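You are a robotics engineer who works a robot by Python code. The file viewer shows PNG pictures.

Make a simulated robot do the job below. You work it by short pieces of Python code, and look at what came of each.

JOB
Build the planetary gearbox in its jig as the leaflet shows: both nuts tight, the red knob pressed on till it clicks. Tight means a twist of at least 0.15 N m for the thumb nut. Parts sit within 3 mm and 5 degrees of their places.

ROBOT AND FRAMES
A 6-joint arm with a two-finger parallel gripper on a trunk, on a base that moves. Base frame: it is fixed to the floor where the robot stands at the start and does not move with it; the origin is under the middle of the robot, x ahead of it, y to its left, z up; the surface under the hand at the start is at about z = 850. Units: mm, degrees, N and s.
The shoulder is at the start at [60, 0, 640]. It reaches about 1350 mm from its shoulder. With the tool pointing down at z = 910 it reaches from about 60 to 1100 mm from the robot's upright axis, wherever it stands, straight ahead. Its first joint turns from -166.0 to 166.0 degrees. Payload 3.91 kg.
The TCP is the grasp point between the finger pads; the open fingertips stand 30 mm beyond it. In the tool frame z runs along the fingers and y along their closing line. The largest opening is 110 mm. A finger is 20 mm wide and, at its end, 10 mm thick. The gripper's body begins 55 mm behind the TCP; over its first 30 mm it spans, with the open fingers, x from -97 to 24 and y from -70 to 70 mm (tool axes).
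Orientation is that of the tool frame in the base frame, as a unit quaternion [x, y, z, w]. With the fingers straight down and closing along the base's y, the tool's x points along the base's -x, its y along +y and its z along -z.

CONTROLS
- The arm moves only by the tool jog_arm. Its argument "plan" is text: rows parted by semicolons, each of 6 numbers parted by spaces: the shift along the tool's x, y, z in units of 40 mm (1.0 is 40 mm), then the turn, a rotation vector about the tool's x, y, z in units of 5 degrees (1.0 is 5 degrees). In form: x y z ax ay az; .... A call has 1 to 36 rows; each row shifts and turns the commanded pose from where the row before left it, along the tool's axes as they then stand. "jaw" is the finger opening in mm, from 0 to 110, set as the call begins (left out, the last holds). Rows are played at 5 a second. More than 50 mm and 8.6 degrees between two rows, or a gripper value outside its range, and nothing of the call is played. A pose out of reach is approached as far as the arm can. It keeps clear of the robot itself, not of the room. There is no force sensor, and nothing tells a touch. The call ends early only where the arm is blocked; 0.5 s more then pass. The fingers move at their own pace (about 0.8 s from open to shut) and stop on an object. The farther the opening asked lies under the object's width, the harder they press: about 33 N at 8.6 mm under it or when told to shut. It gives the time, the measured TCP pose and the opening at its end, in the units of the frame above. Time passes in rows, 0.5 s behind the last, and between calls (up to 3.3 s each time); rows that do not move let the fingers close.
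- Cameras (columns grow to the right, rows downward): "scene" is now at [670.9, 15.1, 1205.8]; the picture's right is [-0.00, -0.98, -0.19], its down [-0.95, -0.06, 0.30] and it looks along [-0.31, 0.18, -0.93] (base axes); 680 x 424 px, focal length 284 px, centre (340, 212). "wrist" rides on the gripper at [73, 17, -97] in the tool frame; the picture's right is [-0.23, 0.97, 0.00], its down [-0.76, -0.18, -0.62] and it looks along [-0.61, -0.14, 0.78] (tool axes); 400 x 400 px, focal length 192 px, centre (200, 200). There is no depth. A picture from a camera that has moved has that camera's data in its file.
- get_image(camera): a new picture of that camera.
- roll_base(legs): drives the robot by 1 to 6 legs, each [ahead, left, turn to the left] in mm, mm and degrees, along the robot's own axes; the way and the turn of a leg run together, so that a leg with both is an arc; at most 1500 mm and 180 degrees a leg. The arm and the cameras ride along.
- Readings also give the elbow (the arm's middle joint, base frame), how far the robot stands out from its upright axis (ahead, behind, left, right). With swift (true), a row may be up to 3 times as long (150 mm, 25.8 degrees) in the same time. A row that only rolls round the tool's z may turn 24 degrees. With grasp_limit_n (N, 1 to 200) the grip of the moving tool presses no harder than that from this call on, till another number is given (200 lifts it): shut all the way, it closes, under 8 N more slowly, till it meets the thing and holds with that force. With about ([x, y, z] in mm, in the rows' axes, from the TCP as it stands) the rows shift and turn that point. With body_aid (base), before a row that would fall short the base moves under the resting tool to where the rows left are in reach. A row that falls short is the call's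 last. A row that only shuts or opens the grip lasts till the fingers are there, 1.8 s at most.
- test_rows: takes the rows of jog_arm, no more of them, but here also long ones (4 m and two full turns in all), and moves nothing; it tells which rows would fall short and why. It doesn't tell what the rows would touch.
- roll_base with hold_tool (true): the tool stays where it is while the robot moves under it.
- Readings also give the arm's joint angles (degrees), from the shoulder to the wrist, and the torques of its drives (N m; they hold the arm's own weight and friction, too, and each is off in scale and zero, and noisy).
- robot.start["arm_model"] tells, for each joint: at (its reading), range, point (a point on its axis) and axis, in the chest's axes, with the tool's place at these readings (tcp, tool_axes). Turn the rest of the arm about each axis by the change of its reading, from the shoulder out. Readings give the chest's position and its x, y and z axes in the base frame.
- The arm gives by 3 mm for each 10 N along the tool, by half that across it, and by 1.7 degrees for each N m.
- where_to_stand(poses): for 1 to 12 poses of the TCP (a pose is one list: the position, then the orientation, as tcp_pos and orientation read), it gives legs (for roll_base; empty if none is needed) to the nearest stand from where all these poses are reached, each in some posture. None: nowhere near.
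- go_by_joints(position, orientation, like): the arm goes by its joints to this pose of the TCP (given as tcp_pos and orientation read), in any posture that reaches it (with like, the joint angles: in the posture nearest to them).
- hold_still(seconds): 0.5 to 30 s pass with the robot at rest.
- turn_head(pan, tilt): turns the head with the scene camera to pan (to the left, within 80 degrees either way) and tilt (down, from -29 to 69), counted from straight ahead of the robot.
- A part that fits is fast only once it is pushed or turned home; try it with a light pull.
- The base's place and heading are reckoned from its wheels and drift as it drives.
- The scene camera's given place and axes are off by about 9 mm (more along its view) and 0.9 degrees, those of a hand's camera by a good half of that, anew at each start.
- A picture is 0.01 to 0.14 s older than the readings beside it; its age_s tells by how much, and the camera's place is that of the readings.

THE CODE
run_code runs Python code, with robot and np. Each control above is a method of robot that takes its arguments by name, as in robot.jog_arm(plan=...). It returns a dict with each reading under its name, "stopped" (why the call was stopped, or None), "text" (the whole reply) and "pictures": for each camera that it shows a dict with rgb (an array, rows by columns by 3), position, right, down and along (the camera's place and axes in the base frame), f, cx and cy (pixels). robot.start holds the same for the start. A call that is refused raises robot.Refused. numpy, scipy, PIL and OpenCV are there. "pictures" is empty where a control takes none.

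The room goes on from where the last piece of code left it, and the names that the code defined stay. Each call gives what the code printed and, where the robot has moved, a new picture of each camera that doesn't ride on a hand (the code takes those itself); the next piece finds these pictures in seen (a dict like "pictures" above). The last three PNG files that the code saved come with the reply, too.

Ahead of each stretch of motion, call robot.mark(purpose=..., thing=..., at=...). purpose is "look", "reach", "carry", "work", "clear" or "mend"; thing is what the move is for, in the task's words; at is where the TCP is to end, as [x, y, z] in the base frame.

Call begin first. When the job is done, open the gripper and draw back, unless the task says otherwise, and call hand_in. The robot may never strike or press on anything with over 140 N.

Request:
begin()

```text
The code runs in /workdir/runs/start0.
clock: 0.0
tcp_pos: [593.1, -4.6, 1179.2]
orientation: [0.0, 1.0, 0.0, -0.001]
opening: 109.8
joint angles: [0.5, -4.2, 0.0, 83.0, 0.0, 101.1, -0.5]
joint torques: [-2.33, -18.03, -0.04, -20.32, 0.28, -0.24, -0.18]
elbow: [62.5, -3.0, 1235.6]
robot x, y, heading: [2.9, -2.5, 0.1]
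stands out: [711.0, 305.0, 305.0, 305.0]
chest position: [61.4, 0.6, 639.1]
chest axes: [[1.0, 0.0, -0.0026], [0.0, 1.0, 0.0], [0.0026, 0.0, 1.0]]
head pan, tilt: [10.8, 18.0]
at 0 s; pictures: scene
```

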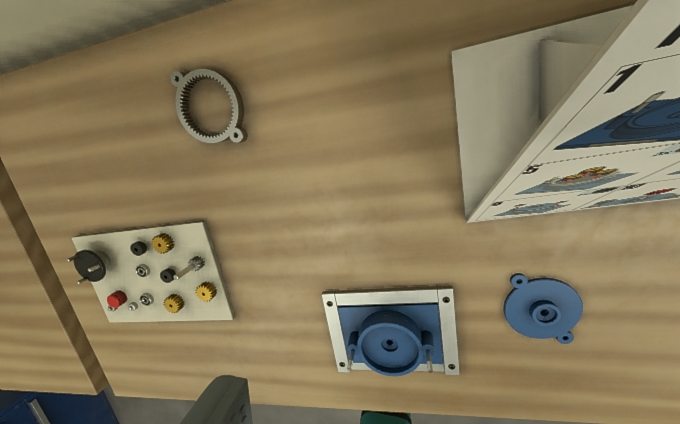

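```python
import numpy as np, cv2
from PIL import Image
print({k:v for k,v in robot.start.items() if k not in('pictures',)})
for k,v in robot.start['pictures'].items():
    print(k,{a:b for a,b in v.items() if a!='rgb'})
def save(p,name,scale=2,crop=None):
    im=p['rgb'] if isinstance(p,dict) else p
    if crop: im=im[crop[1]:crop[3],crop[0]:crop[2]]
    im=cv2.resize(np.ascontiguousarray(im),None,fx=scale,fy=scale,interpolation=cv2.INTER_CUBIC)
    Image.fromarray(im).save(name)
r=robot.get_image(camera='wrist')
print(r.keys()); print(r['text'])
w0=r['pictures']['wrist']
print({a:b for a,b in w0.items() if a!='rgb'})
r=robot.get_image(camera='scene'); s0=r['pictures']['scene']
save(w0,'w0.png',2); save(s0,'s0.png',2)
```

```text
{'stopped': None, 'text': 'clock: 0.0\ntcp_pos: [593.1, -4.6, 1179.2]\norientation: [0.0, 1.0, 0.0, -0.001]\nopening: 109.8\njoint angles: [0.5, -4.2, 0.0, 83.0, 0.0, 101.1, -0.5]\njoint torques: [-2.33, -18.03, -0.04, -20.32, 0.28, -0.24, -0.18]\nelbow: [62.5, -3.0, 1235.6]\nrobot x, y, heading: [2.9, -2.5, 0.1]\nstands out: [711.0, 305.0, 305.0, 305.0]\nchest position: [61.4, 0.6, 639.1]\nchest axes: [[1.0, 0.0, -0.0026], [0.0, 1.0, 0.0], [0.0026, 0.0, 1.0]]\nhead pan, tilt: [10.8, 18.0]', 'clock': 0.0, 'tcp_pos': [593.1, -4.6, 1179.2], 'orientation': [0.0, 1.0, 0.0, -0.001], 'opening': 109.8, 'joint angles': [0.5, -4.2, 0.0, 83.0, 0.0, 101.1, -0.5], 'joint torques': [-2.33, -18.03, -0.04, -20.32, 0.28, -0.24, -0.18], 'elbow': [62.5, -3.0, 1235.6], 'robot x, y, heading': [2.9, -2.5, 0.1], 'stands out': [711.0, 305.0, 305.0, 305.0], 'chest position': [61.4, 0.6, 639.1], 'chest axes': [[1.0, 0.0, -0.0026], [0.0, 1.0, 0.0], [0.0026, 0.0, 1.0]], 'head pan, tilt': [10.8, 18.0], 'arm_model': {'at': [0.5, -4.21, 0.0, 82.98, 0.0, 101.12, -0.5], 'range':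 [[-164.0, 164.0], [-84.0, 118.0], [0.0, 0.0], [2.0, 147.0], [-164.0, 164.0], [-115.0, 115.0], [-172.0, 172.0]], 'point': [[-1.3, 0.0, -149.3], [-1.7, 0.0, 0.7], [-15.2, 0.1, 178.0], [-0.6, 0.0, 595.3], [162.0, -1.4, 675.1], [526.8, -4.6, 748.5], [527.1, -4.6, 678.5]], 'axis': [[0.0026, 0.0, -1.0], [0.0088, 1.0, 0.0], [0.0, 0.0, 0.0], [0.0088, 1.0, 0.0], [0.9803, -0.0086, 0.1972], [0.0088, 1.0, 0.0], [0.0043, -0.0001, -1.0]], 'slides': [False, False, False, False, False, False, False], 'tcp': [527.6, -4.6, 543.5], 'tool_axes': [[-1.0, 0.0001, -0.0043], [0.0001, 1.0, -0.0001], [0.0043, -0.0001, -1.0]]}}
scene {'position': array([ 670.9,   15.1, 1205.8]), 'right': array([-3.000e-04, -9.823e-01, -1.872e-01]), 'down': array([-0.951 , -0.0576,  0.3038]), 'along': array([-0.3092,  0.1781, -0.9342]), 'f': 284.2, 'cx': 340.0, 'cy': 212.0, 'age_s': 0.108}
wrist {'position': array([ 521.6,   12.5, 1277.8]), 'right': array([0.2286, 0.9735, 0.001 ]), 'down': array([ 0.7612, -0.1795,  0.6232]), 'along': array([ 0.6069, -0.1417, -0.7821]), 'f': 192.2, 'cx': 200.0, 'cy': 200.0, 'age_s': 0.129}
dict_keys(['stopped', 'text', 'taken', 'pictures'])
taken
{'position': array([ 521.6,   12.5, 1277.8]), 'right': array([0.2286, 0.9735, 0.001 ]), 'down': array([ 0.7612, -0.1795,  0.6232]), 'along': array([ 0.6069, -0.1417, -0.7821]), 'f': 192.2, 'cx': 200.0, 'cy': 200.0, 'age_s': 0.129}
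at 0 s; pictures: w0.png, s0.png
```

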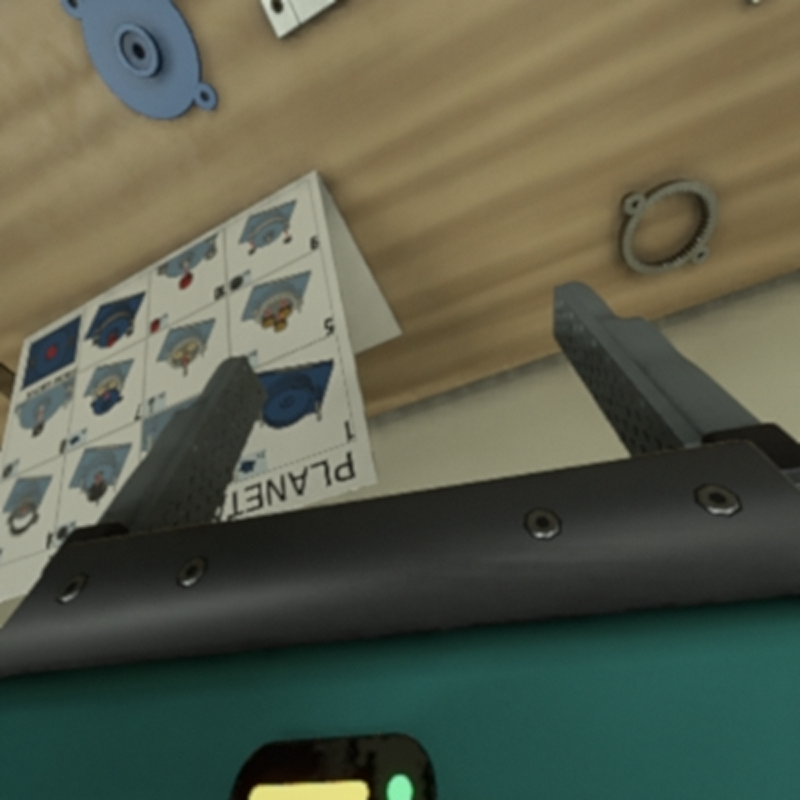

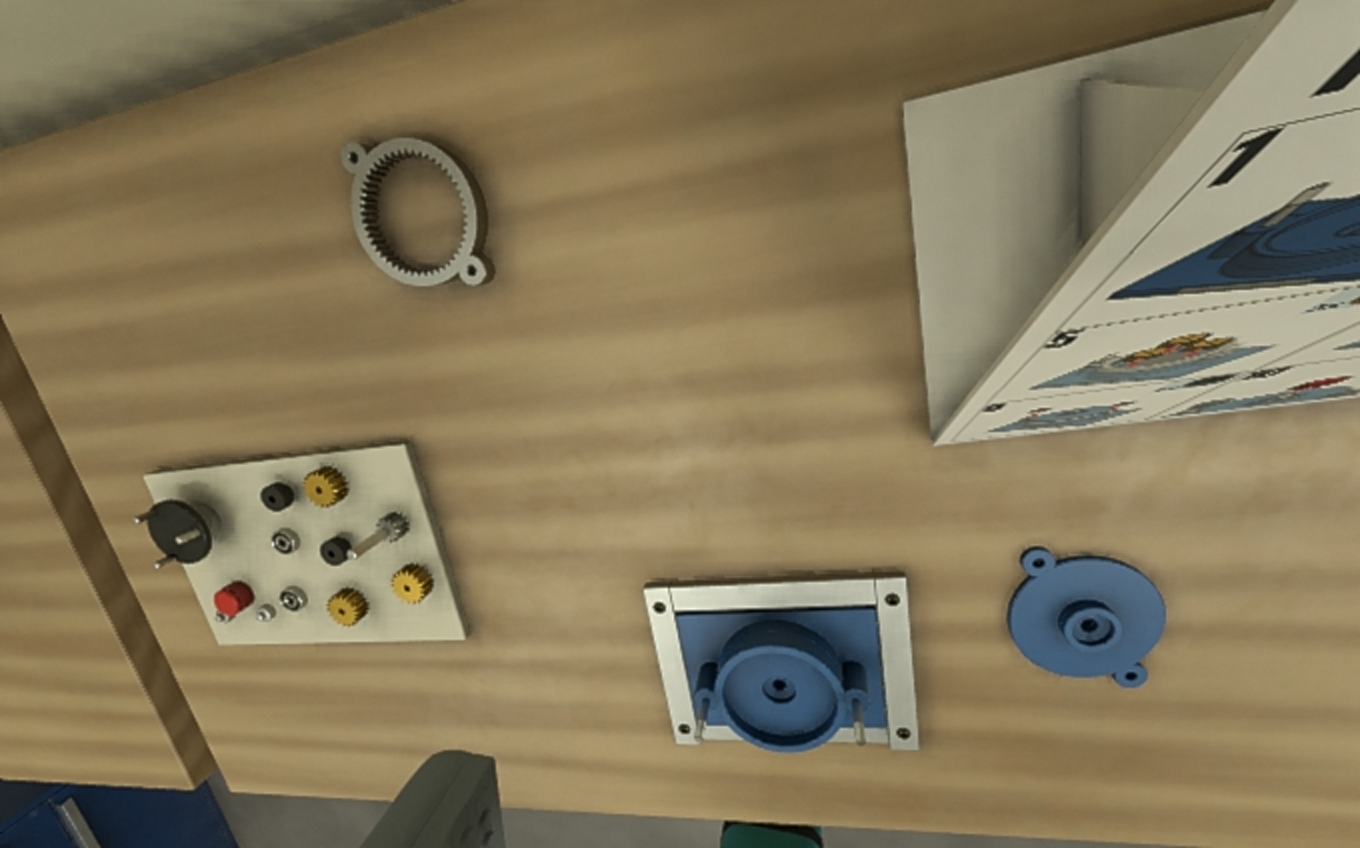

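```python
def ray(p,u,v):
    d=p['along']+p['right']*(u-p['cx'])/p['f']+p['down']*(v-p['cy'])/p['f']
    return d/np.linalg.norm(d)
def bp(p,u,v,z):
    d=ray(p,u,v); t=(z-p['position'][2])/d[2]; return p['position']+t*d
def proj(p,X):
    X=np.asarray(X,float)-p['position']; zz=X@p['along']
    return np.stack([p['cx']+p['f']*(X@p['right'])/zz,p['cy']+p['f']*(X@p['down'])/zz],-1)
np.set_printoptions(precision=2,suppress=True,linewidth=160)
for n,(u,v) in dict(leafBL=(468,222),leafback=(452,51),ring=(208,106),cover=(543,309),jig1=(322,292),jig2=(453,287),jig3=(459,375),jig4=(338,372),tray1=(72,237),tray2=(204,221),tray3=(233,320),tray4=(109,322),edge1=(120,396),edge2=(600,419)).items():
    print(n,bp(s0,u,v,850))
for n,(u,v) in dict(leafBL=(158,86),leafBR=(12,168),leafback=(200,166),ring=(334,113),cover=(70,25)).items():
    print('w',n,bp(w0,u,v,850))
save(s0,'a.png',6,(60,210,250,330)); save(s0,'b.png',5,(310,260,600,390))
save(np.rot90(w0['rgb'][70:320,0:210],2),'c.png',5)
```

```text
leafBL [549.88 -78.93 850.  ]
leafback [740.07 -38.08 850.  ]
ring [687.81 258.02 850.  ]
cover [ 436.95 -185.34  850.  ]
jig1 [425.62 110.38 850.  ]
jig2 [456.19 -72.15 850.  ]
jig3 [308.13 -97.9  850.  ]
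jig4 [276.46  86.36 850.  ]
tray1 [479.81 550.22 850.  ]
tray2 [526.38 290.51 850.  ]
tray3 [352.09 265.23 850.  ]
tray4 [308.36 526.07 850.  ]
edge1 [115.72 556.19 850.  ]
edge2 [ 267.63 -291.74  850.  ]
w leafBL [560.76 -79.59 850.  ]
w leafBR [ 645.36 -500.78  850.  ]
w leafback [748.   -40.21 850.  ]
w ring [691.24 261.2  850.  ]
w cover [ 445.3  -189.24  850.  ]
at 0 s; pictures: a.png, b.png, c.png
```

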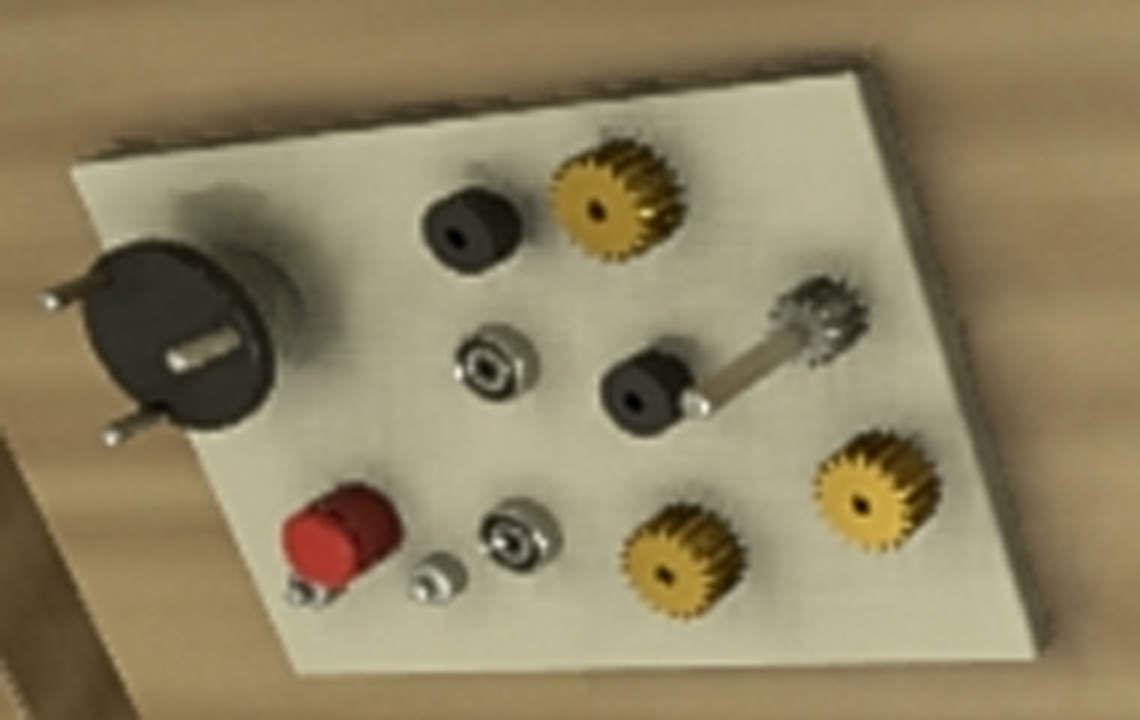

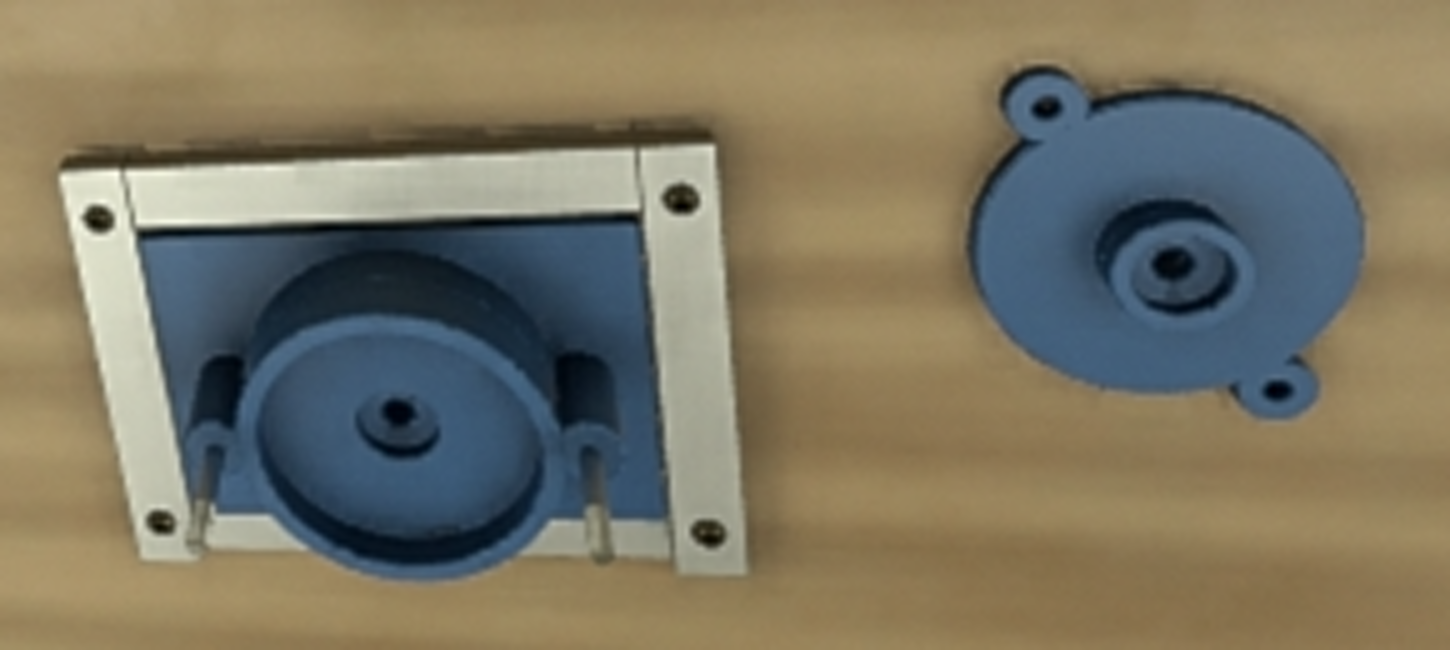

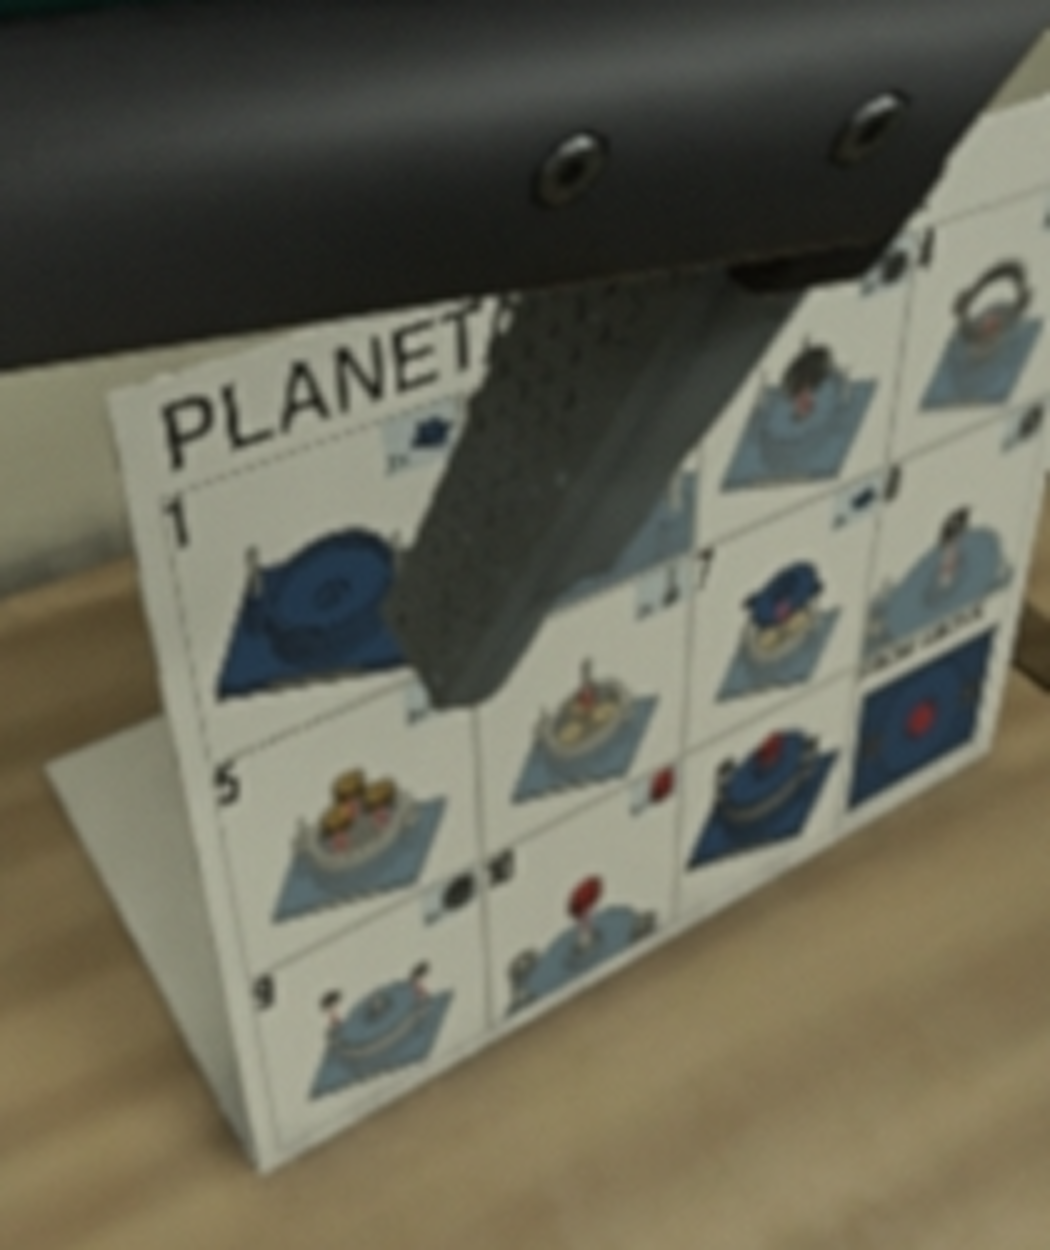

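```python
from scipy.spatial.transform import Rotation as Rot
from scipy.optimize import least_squares
# left edge of leaflet: plane from scene, ray from wrist
n=np.cross(ray(s0,468,222),ray(s0,637,0))
d=ray(w0,187.5,243); t=n@(s0['position']-w0['position'])/(n@d); TL=w0['position']+t*d
print('TL',TL)
BL=bp(w0,158,86,850);BR=bp(w0,12,168,850)
e=(BR-BL)/np.linalg.norm(BR-BL)
for t in np.arange(100,400,20):
    P=w0['position']+t*d; v=P-BL
    print(t,P,v@e,np.linalg.norm(v),np.degrees(np.arccos(v[2]/np.linalg.norm(v))))
print(robot.test_rows(plan='1 0 0 0 0 0')['text'])
```

```text
TL [ 718.11  -50.7  1112.12]
100 [ 595.84  -11.38 1215.21] -59.965665382945055 373.17285329279065 11.860997709288778
120 [ 610.69  -16.15 1202.69] -52.359862152812404 361.80700726637133 12.892256475898774
140 [ 625.54  -20.93 1190.17] -44.75405892267979 351.2131013778007 14.407669667789781
160 [ 640.39  -25.7  1177.65] -37.14825569254715 341.46299162834407 16.353438592769137
180 [ 655.23  -30.48 1165.13] -29.542452462414534 332.63088660577506 18.668749033028266
200 [ 670.08  -35.25 1152.61] -21.93664923228189 324.7916852330263 21.297567297015814
220 [ 684.93  -40.03 1140.09] -14.330846002149274 318.018821563873 24.191091465600504
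240 [ 699.78  -44.8  1127.57] -6.72504277201663 312.3816622998856 27.306014239218523
260 [ 714.63  -49.58 1115.05] 0.8807604581159871 307.9425839561738 30.601966044383197
280 [ 729.48  -54.35 1102.53] 8.48656368824862 304.7539451524302 34.039541281536955
300 [ 744.32  -59.13 1090.02] 16.092366918381252 302.855244561384 37.57928713741913
320 [ 759.17  -63.91 1077.5 ] 23.698170148513864 302.27079122981934 41.18161764318549
340 [ 774.02  -68.68 1064.98] 31.303973378646507 303.00819015839545 44.807451808908056
360 [ 788.87  -73.46 1052.46] 38.90977660877914 305.0578557838359 48.41930540902057
380 [ 803.72  -78.23 1039.94] 46.51557983891177 308.39362420095034 51.982547549129656
every row is in reach
at 0 s; pictures: scene
```

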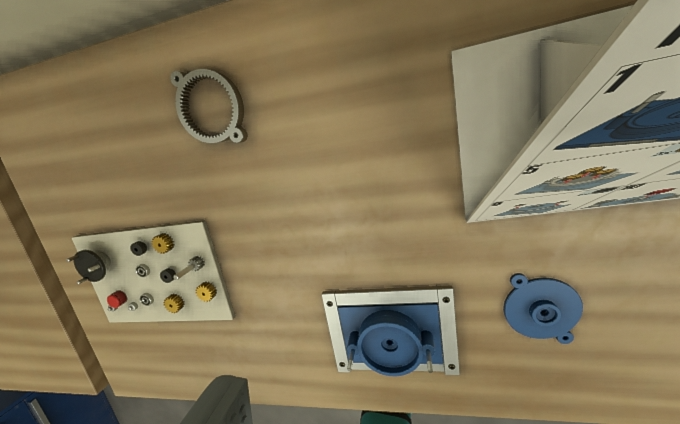

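```python
R0=Rot.from_quat([0,1,0,0]).as_matrix()
def Rz(a): return Rot.from_euler('z',a,degrees=True).as_matrix()
def Ry(a): return Rot.from_euler('y',a,degrees=True).as_matrix()
def Rx(a): return Rot.from_euler('x',a,degrees=True).as_matrix()
def Rdown(yaw=0,pitch=0): return Rz(yaw)@Ry(-pitch)@R0   # pitch>0: fingers lean ahead
class S: pass
st=S(); st.p=np.array(robot.start['tcp_pos'],float); st.R=Rot.from_quat(robot.start['orientation']).as_matrix(); st.last=robot.start; st.log=[]
def meas(r): return np.array(r['tcp_pos'],float),Rot.from_quat(r['orientation']).as_matrix()
def rows_for(poses,p,R):
    rows=[]
    for q,Q in poses:
        d=np.round(R.T@(q-p)/40,5); w=np.round(Rot.from_matrix(R.T@Q).as_rotvec(degrees=True)/5,5)
        rows.append(' '.join('%.5f'%x for x in np.r_[d,w]))
        p=p+R@d*40; R=R@Rot.from_rotvec(w*5,degrees=True).as_matrix()
    return rows,p,R
def play(poses,jaw=None,verbose=True,**kw):
    rows,p,R=rows_for(poses,st.p,st.R)
    assert len(rows)<=36,len(rows)
    a=dict(plan='; '.join(rows),**kw)
    if jaw is not None: a['jaw']=jaw
    r=robot.jog_arm(**a); st.p,st.R=p,R; st.last=r
    mp,mR=meas(r); st.log.append((p.copy(),R.copy(),r))
    if verbose: print('t',r['clock'],'cmd',p,'meas',mp,'err',mp-p,'rot',Rot.from_matrix(mR@R.T).as_rotvec(degrees=True),'open',r['opening'],'stopped',r['stopped'])
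    return r
def seg(p0,Ra,p1,Rb,v=42,w=7.5,nmin=1,ease=True):
    rv=Rot.from_matrix(Ra.T@Rb).as_rotvec(degrees=True); L=np.linalg.norm(p1-p0); A=np.linalg.norm(rv)
    m=max(L/v,A/w)
    if ease and m>1.5:
        n=max(nmin,int(np.ceil(m+1.0)),3); sp=np.ones(n); sp[0]=sp[-1]=0.5
    else:
        n=max(nmin,int(np.ceil(m)),1); sp=np.ones(n)
    s=np.cumsum(sp)/sp.sum()
    return [(p0+(p1-p0)*t,Ra@Rot.from_rotvec(rv*t,degrees=True).as_matrix()) for t in s]
def goto(p,R=None,jaw=None,v=42,w=7.5,nmin=1,**kw):
    if R is None: R=st.R
    return play(seg(st.p,st.R,np.array(p,float),R,v,w,nmin),jaw,**kw)
def pic(c): return robot.get_image(camera=c)['pictures'][c]
Cw=np.stack([w0['right'],w0['down'],w0['along']],1)
Cw_t=st.R.T@Cw; cw_t=st.R.T@(w0['position']-st.p)
print(Cw_t,cw_t)
def wcam(p,R):
    C=R@Cw_t; return dict(position=p+R@cw_t,right=C[:,0],down=C[:,1],along=C[:,2],f=192.2,cx=200.,cy=200.)
TL=np.array([715,-50,1115.]); cor=np.array([BL,BR,BR+TL-BL,TL])
for p,y,pt in [((480,-230,1100),-12,25),((500,-240,1080),-15,30),((520,-240,1070),-5,35),((500,-260,1060),0,35)]:
    print(p,y,pt,proj(wcam(np.array(p,float),Rdown(y,pt)),cor).round().tolist())
```

```text
[[-0.23 -0.76 -0.61]
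 [ 0.97 -0.18 -0.14]
 [-0.   -0.62  0.78]] [ 71.7   17.1  -98.46]
(480, -230, 1100) -12 25 [[309.0, 23.0], [115.0, 162.0], [163.0, 281.0], [397.0, 238.0]]
(500, -240, 1080) -15 30 [[337.0, -31.0], [113.0, 153.0], [170.0, 275.0], [432.0, 235.0]]
(520, -240, 1070) -5 35 [[337.0, -39.0], [70.0, 132.0], [137.0, 270.0], [385.0, 238.0]]
(500, -260, 1060) 0 35 [[341.0, 5.0], [73.0, 134.0], [135.0, 276.0], [372.0, 246.0]]
at 0 s; pictures: none, as the robot has not moved
```

```python
tp=np.array([485,-255,1065.]); tR=Rdown(0,35)
rows,_,_=rows_for(seg(st.p,st.R,tp,tR),st.p,st.R)
print(robot.test_rows(plan='; '.join(rows))['text'])
robot.mark(purpose='look',thing='leaflet',at=tp.tolist())
r=goto(tp,tR)
print(r['text']); print(r['pictures'].keys())
w1=pic('wrist'); s1=pic('scene'); print({a:b for a,b in s1.items() if a!='rgb'})
save(np.rot90(w1['rgb'][:300],2),'a.png',3.5)
```

```text
every row is in reach
t 3.1 cmd [ 485. -255. 1065.] meas [ 484.  -255.2 1065. ] err [-1.  -0.2  0. ] rot [ 0.14  0.2  -0.07] open 109.8 stopped None
clock: 3.1
tcp_pos: [484.0, -255.2, 1065.0]
orientation: [0.001, 0.954, 0.001, 0.299]
opening: 109.8
joint angles: [39.8, -19.2, 0.0, 112.0, 24.7, 61.5, -46.7]
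joint torques: [-2.9, -4.23, -0.17, -23.13, 0.72, -0.49, -0.1]
elbow: [-55.6, 97.4, 1216.6]
joints allow a turn about the tool's z of: [220.0, -120.0]
robot x, y, heading: [2.9, -2.5, 0.1]
stands out: [547.0, 305.0, 305.0, 326.0]
chest position: [61.7, 0.3, 640.3]
chest axes: [[1.0, 0.0, -0.0013], [0.0, 1.0, 0.0002], [0.0013, -0.0002, 1.0]]
head pan, tilt: [10.8, 18.0]
dict_keys([])
{'position': array([ 532.3, -235.2, 1130.7]), 'right': array([ 0.11, -0.98, -0.16]), 'down': array([-0.95, -0.06, -0.29]), 'along': array([ 0.28,  0.18, -0.94]), 'f': 284.2, 'cx': 340.0, 'cy': 212.0, 'age_s': 0.107}
at 3 s; pictures: scene, a.png
```

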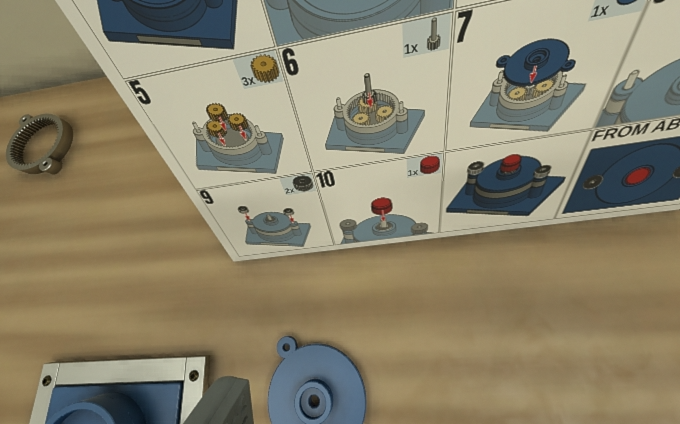

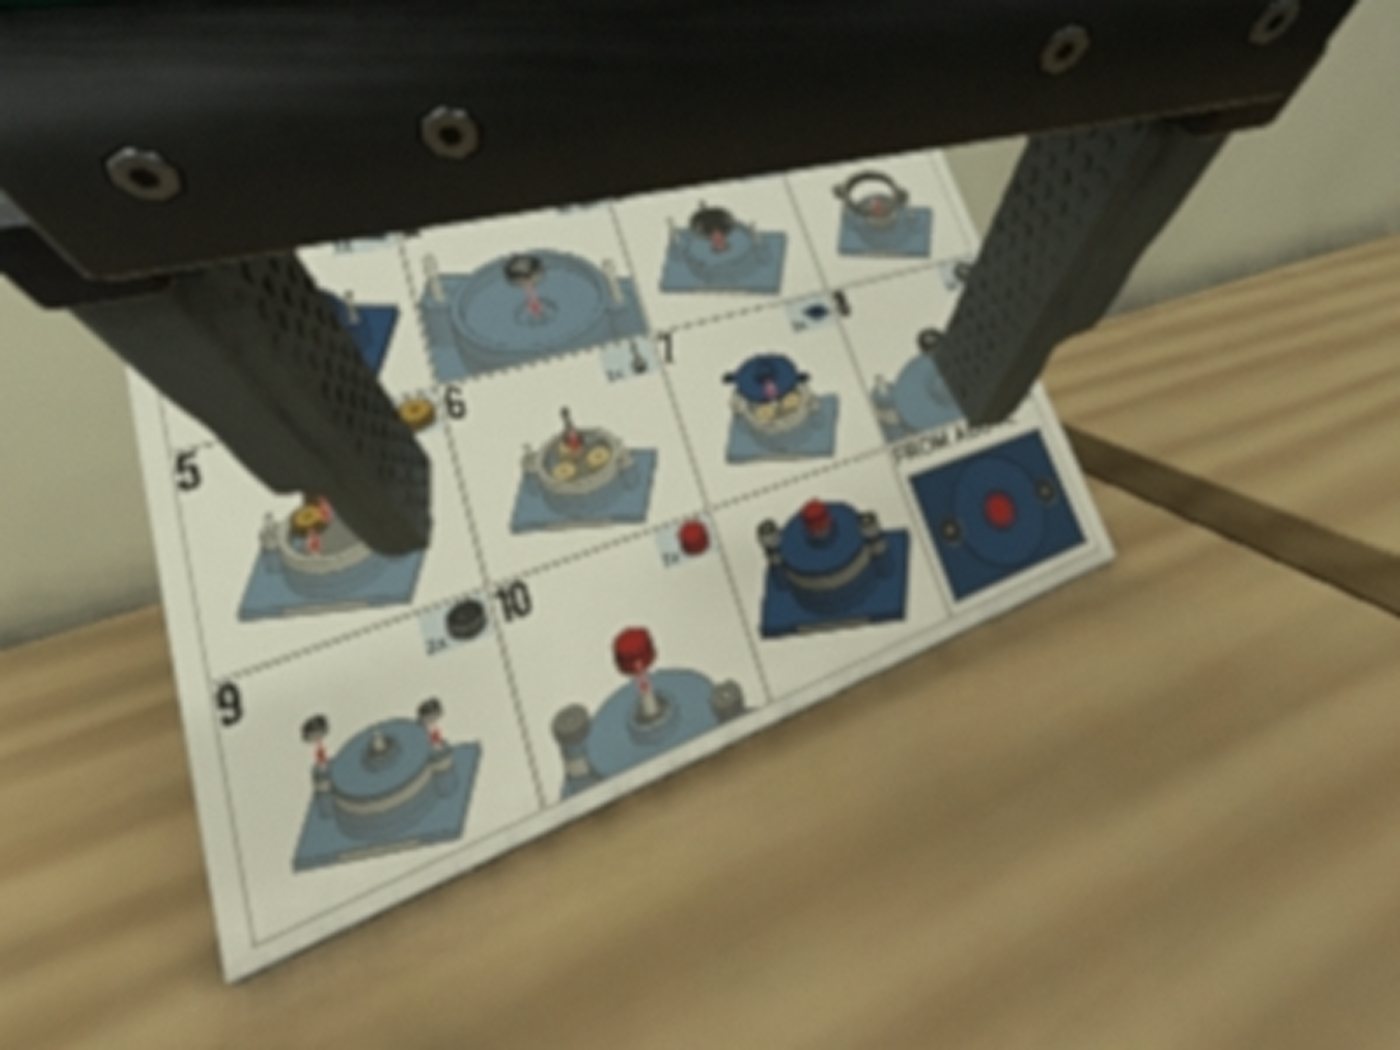

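```python
robot.mark(purpose='look',thing='leaflet',at=st.p.tolist())
r=robot.turn_head(pan=-8,tilt=-22); print(r['text'])
s2=pic('scene'); print({a:b for a,b in s2.items() if a!='rgb'})
save(s2,'a.png',2.2); save(s1,'b.png',3,(100,0,680,270))
```

```text
clock: 4.6
tcp_pos: [484.1, -255.0, 1064.5]
orientation: [0.001, 0.953, 0.001, 0.302]
opening: 109.8
joint angles: [39.9, -19.3, 0.0, 112.2, 25.1, 61.1, -47.1]
joint torques: [-1.96, -4.69, -0.47, -22.74, 0.97, -0.6, -0.16]
elbow: [-56.8, 97.4, 1215.0]
robot x, y, heading: [2.9, -2.5, 0.1]
stands out: [576.0, 305.0, 305.0, 326.0]
chest position: [61.8, 0.3, 640.3]
chest axes: [[1.0, 0.0, -0.0014], [0.0, 1.0, 0.0003], [0.0014, -0.0003, 1.0]]
head pan, tilt: [-8.0, -22.1]
{'position': array([ 578.1, -266.9, 1185.8]), 'right': array([-0.08, -0.99,  0.11]), 'down': array([-0.54, -0.05, -0.84]), 'along': array([ 0.84, -0.13, -0.53]), 'f': 284.2, 'cx': 340.0, 'cy': 212.0, 'age_s': 0.132}
at 5 s; pictures: scene, a.png, b.png
```

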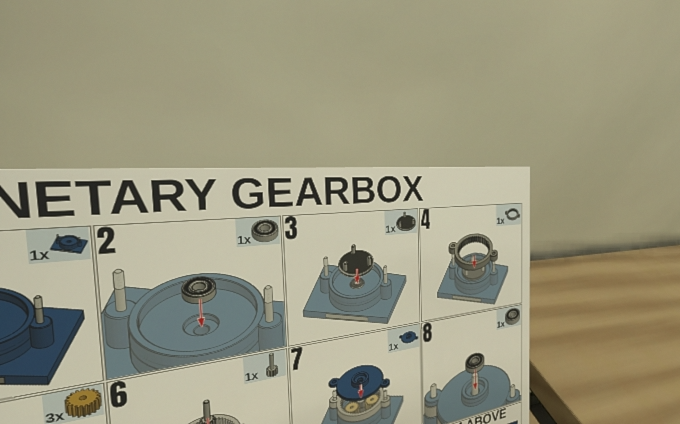

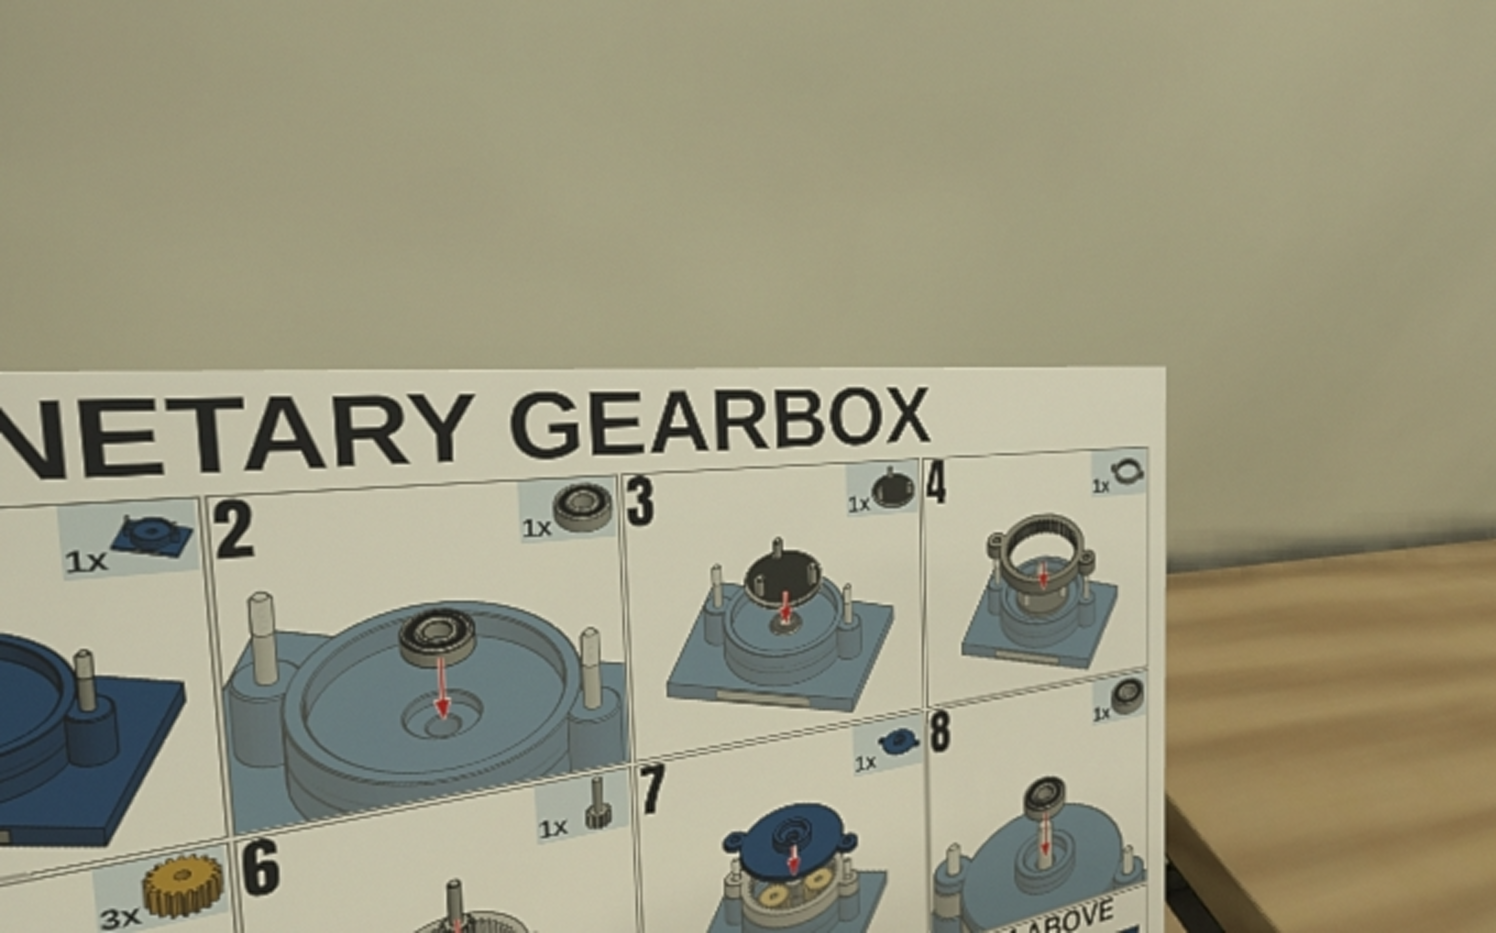

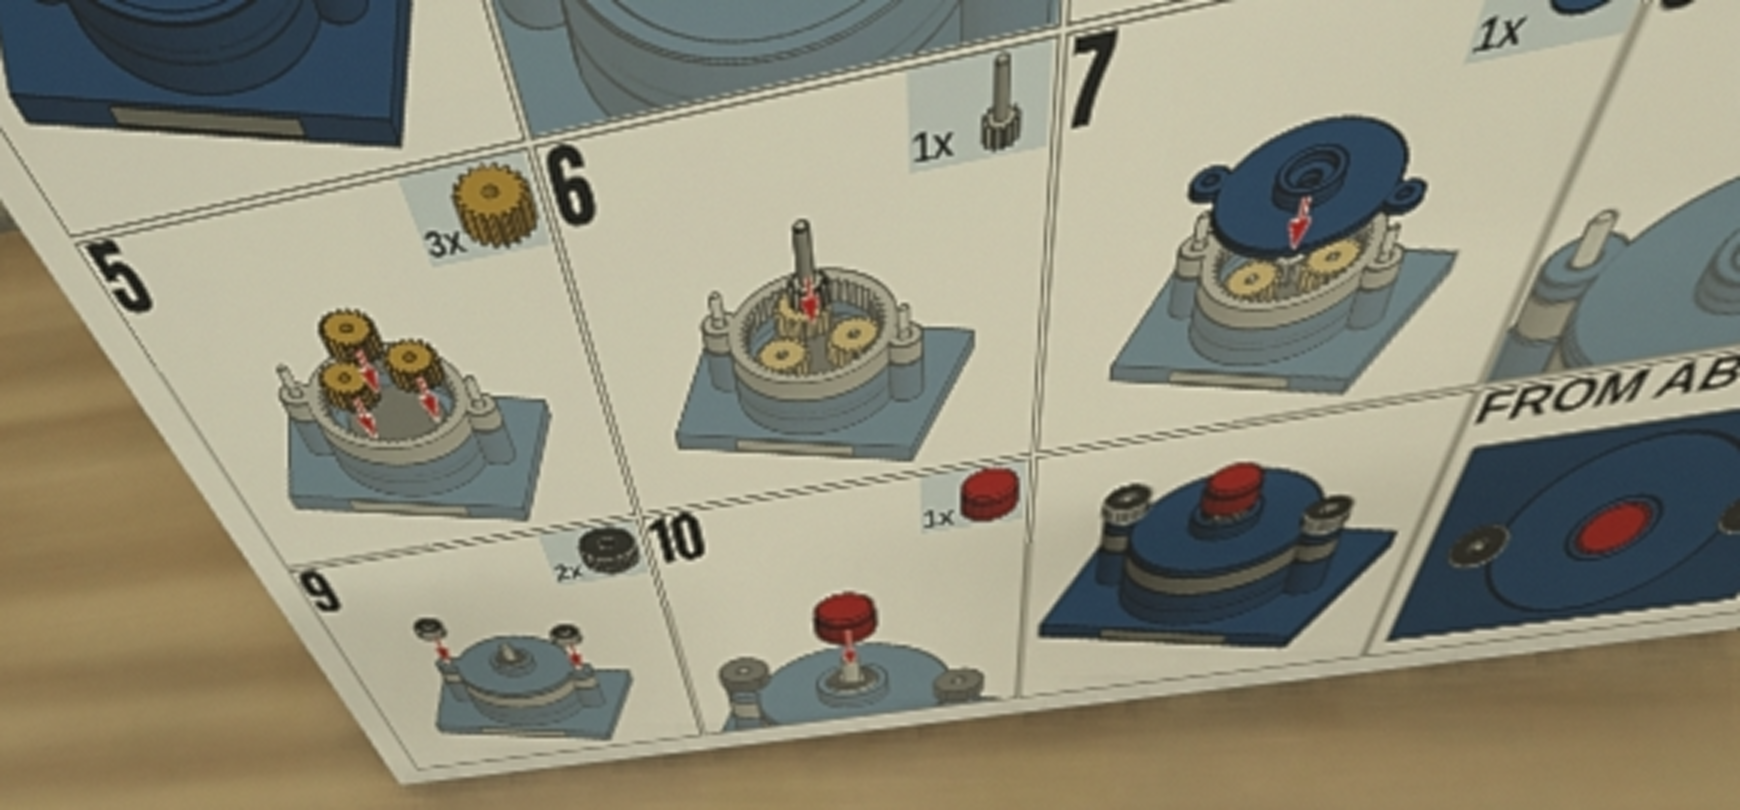

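```python
def camR(c): return np.stack([c['right'],c['down'],c['along']],1)
def tool_from_wrist(w):
    R=camR(w)@np.linalg.inv(Cw_t); U,_,V=np.linalg.svd(R); R=U@V
    return w['position']-R@cw_t,R
w2=pic('wrist')
out=[]
for w,s in((w0,s0),(w1,s1),(w2,s2)):
    p,R=tool_from_wrist(w); print(p,R.T@(s['position']-p)); print(R.T@camR(s)); out.append((R.T@(s['position']-p),R.T@camR(s)))
A=np.vstack([np.hstack([np.eye(3),o[1]]) for o in out]); b=np.hstack([o[0] for o in out])
x,res,rk,sv=np.linalg.lstsq(A,b,rcond=1e-3); print(x,sv,A@x-b)
```

```text
[ 593.1   -4.6 1179.2] [-77.75  19.7  -26.76]
[[-0.    0.95  0.31]
 [-0.98 -0.06  0.18]
 [ 0.19 -0.3   0.93]]
[ 484.77 -254.17 1063.96] [-77.05  18.99 -27.86]
[[ 0.    0.95  0.31]
 [-0.98 -0.06  0.18]
 [ 0.19 -0.3   0.93]]
[ 483.75 -254.1  1063.32] [-147.65  -12.29  -45.98]
[[-0.    0.93 -0.38]
 [-0.99 -0.05 -0.13]
 [-0.14  0.37  0.92]]
[ -80.44  -11.6  -131.3   -10.98  -30.25  103.68] [2.45 2.41 2.41 0.44 0.44 0.  ] [ 0.39 -0.31 -0.54 -0.47  0.49  0.54  0.09 -0.19  0.  ]
at 5 s; pictures: none, as the robot has not moved
```

```python
views=[]
def snap(name,n=1):
    ws=[pic('wrist') for _ in range(n)]; ss=[pic('scene') for _ in range(n)]
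    w=dict(ws[0]); s=dict(ss[0])
    if n>1:
        w['rgb']=np.mean([x['rgb'] for x in ws],0).round().astype(np.uint8); s['rgb']=np.mean([x['rgb'] for x in ss],0).round().astype(np.uint8)
    mp,mR=meas(st.last)
    v=dict(name=name,w=w,s=s,cp=st.p.copy(),cR=st.R.copy(),mp=mp,mR=mR,open=st.last['opening'],r=st.last); views.append(v); print('view',len(views)-1,name); return v
robot.mark(purpose='look',thing='jig and cover',at=st.p.tolist())
st.last=robot.turn_head(pan=0,tilt=28); print(st.last['head pan, tilt'],st.last['stopped'])
v=snap('leaf',3); save(v['s'],'a.png',2)
tp=np.array([385,-20,1020.])
robot.mark(purpose='reach',thing='bearing',at=tp.tolist())
goto(tp,Rdown(0,0),jaw=60)
v=snap('jig',3); save(v['s'],'b.png',2); save(v['w'],'c.png',3,(0,0,400,280))
p,R=v['mp'],v['mR']; print(R.T@(v['s']['position']-p)); print(R.T@camR(v['s']))
```

```text
[0.1, 27.9] None
view 0 leaf
t 8.3 cmd [ 385.  -20. 1020.] meas [ 383.9  -20.6 1022.1] err [-1.1 -0.6  2.1] rot [ 0.    0.   -0.23] open 60.2 stopped None
view 1 jig
[-58.8    0.64 -26.7 ]
[[ 0.    0.88  0.47]
 [-1.    0.   -0.  ]
 [-0.   -0.47  0.88]]
at 8 s; pictures: scene, a.png, b.png, c.png
```

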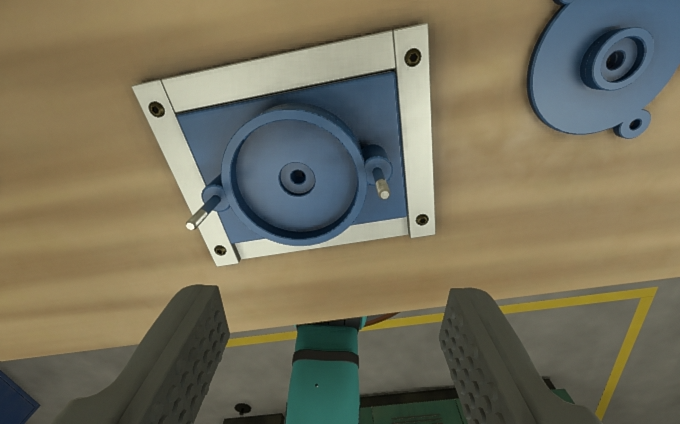

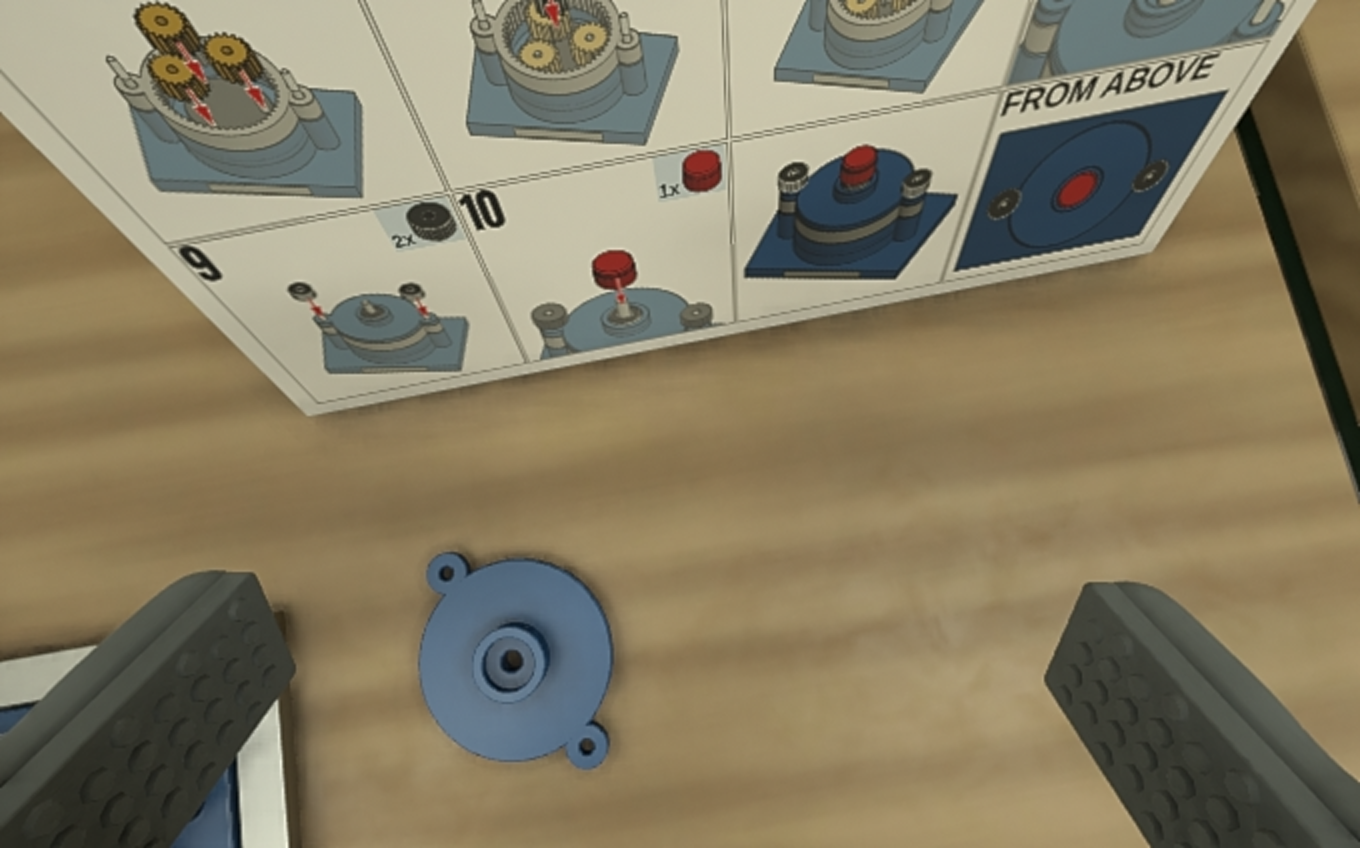

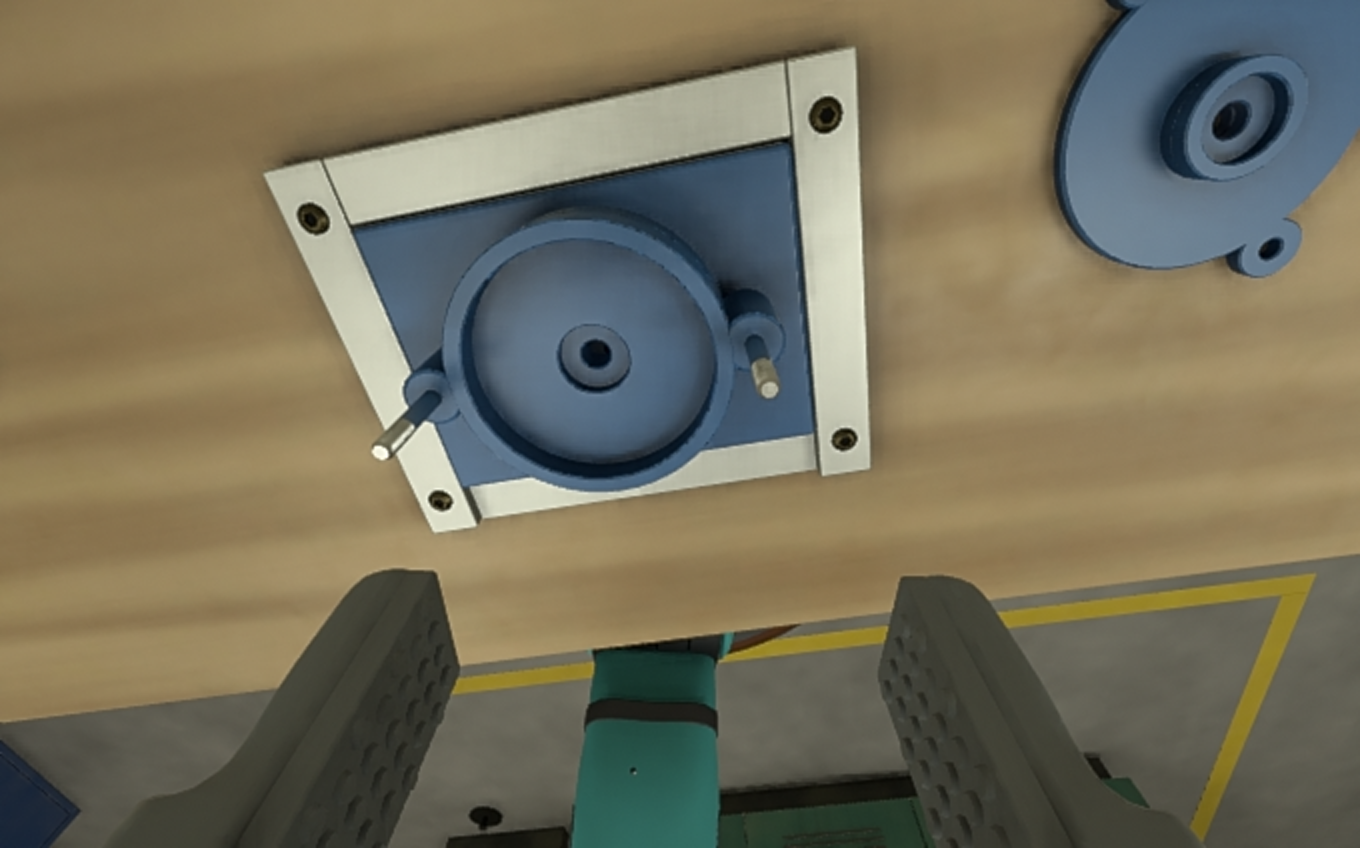

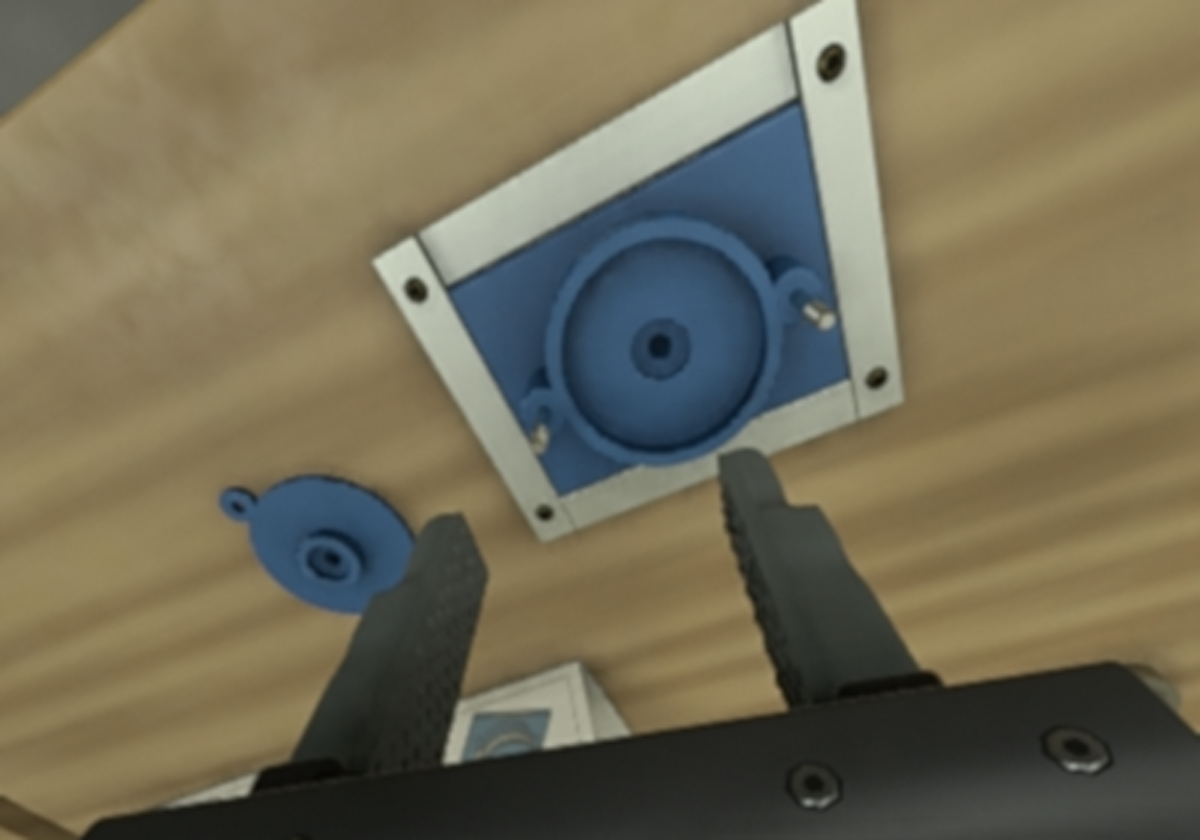

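```python
for n,(u,v) in dict(b1=(141.5,271),b2=(145,300),g1=(160,245),g2=(203,294),g3=(171,305),n1=(136,249),n2=(165,276),sun=(197,263),knob=(114,300),x1=(132,307),x2=(110,308)).items():
    print(n,bp(s0,u,v,870))
tp=np.array([415,390,1005.])
robot.mark(purpose='reach',thing='bearing',at=tp.tolist())
goto(tp,Rdown(0,0),jaw=44)
v=snap('tray',3); save(v['s'],'b.png',2.5); save(v['w'],'c.png',4,(0,0,400,280))
```

```text
b1 [441.21 401.63 870.  ]
b2 [386.16 408.73 870.  ]
g1 [490.41 356.58 870.  ]
g2 [411.85 297.04 870.  ]
g3 [383.02 360.14 870.  ]
n1 [479.74 401.88 870.  ]
n2 [436.82 359.62 870.  ]
sun [465.82 298.12 870.  ]
knob [377.77 472.41 870.  ]
x1 [368.3  438.82 870.  ]
x2 [359.73 485.96 870.  ]
t 11.8 cmd [ 415.  390. 1005.] meas [ 415.8  391.2 1005.3] err [0.8 1.2 0.3] rot [ 0.    0.   -0.23] open 43.9 stopped None
view 2 tray
at 12 s; pictures: scene, b.png, c.png
```

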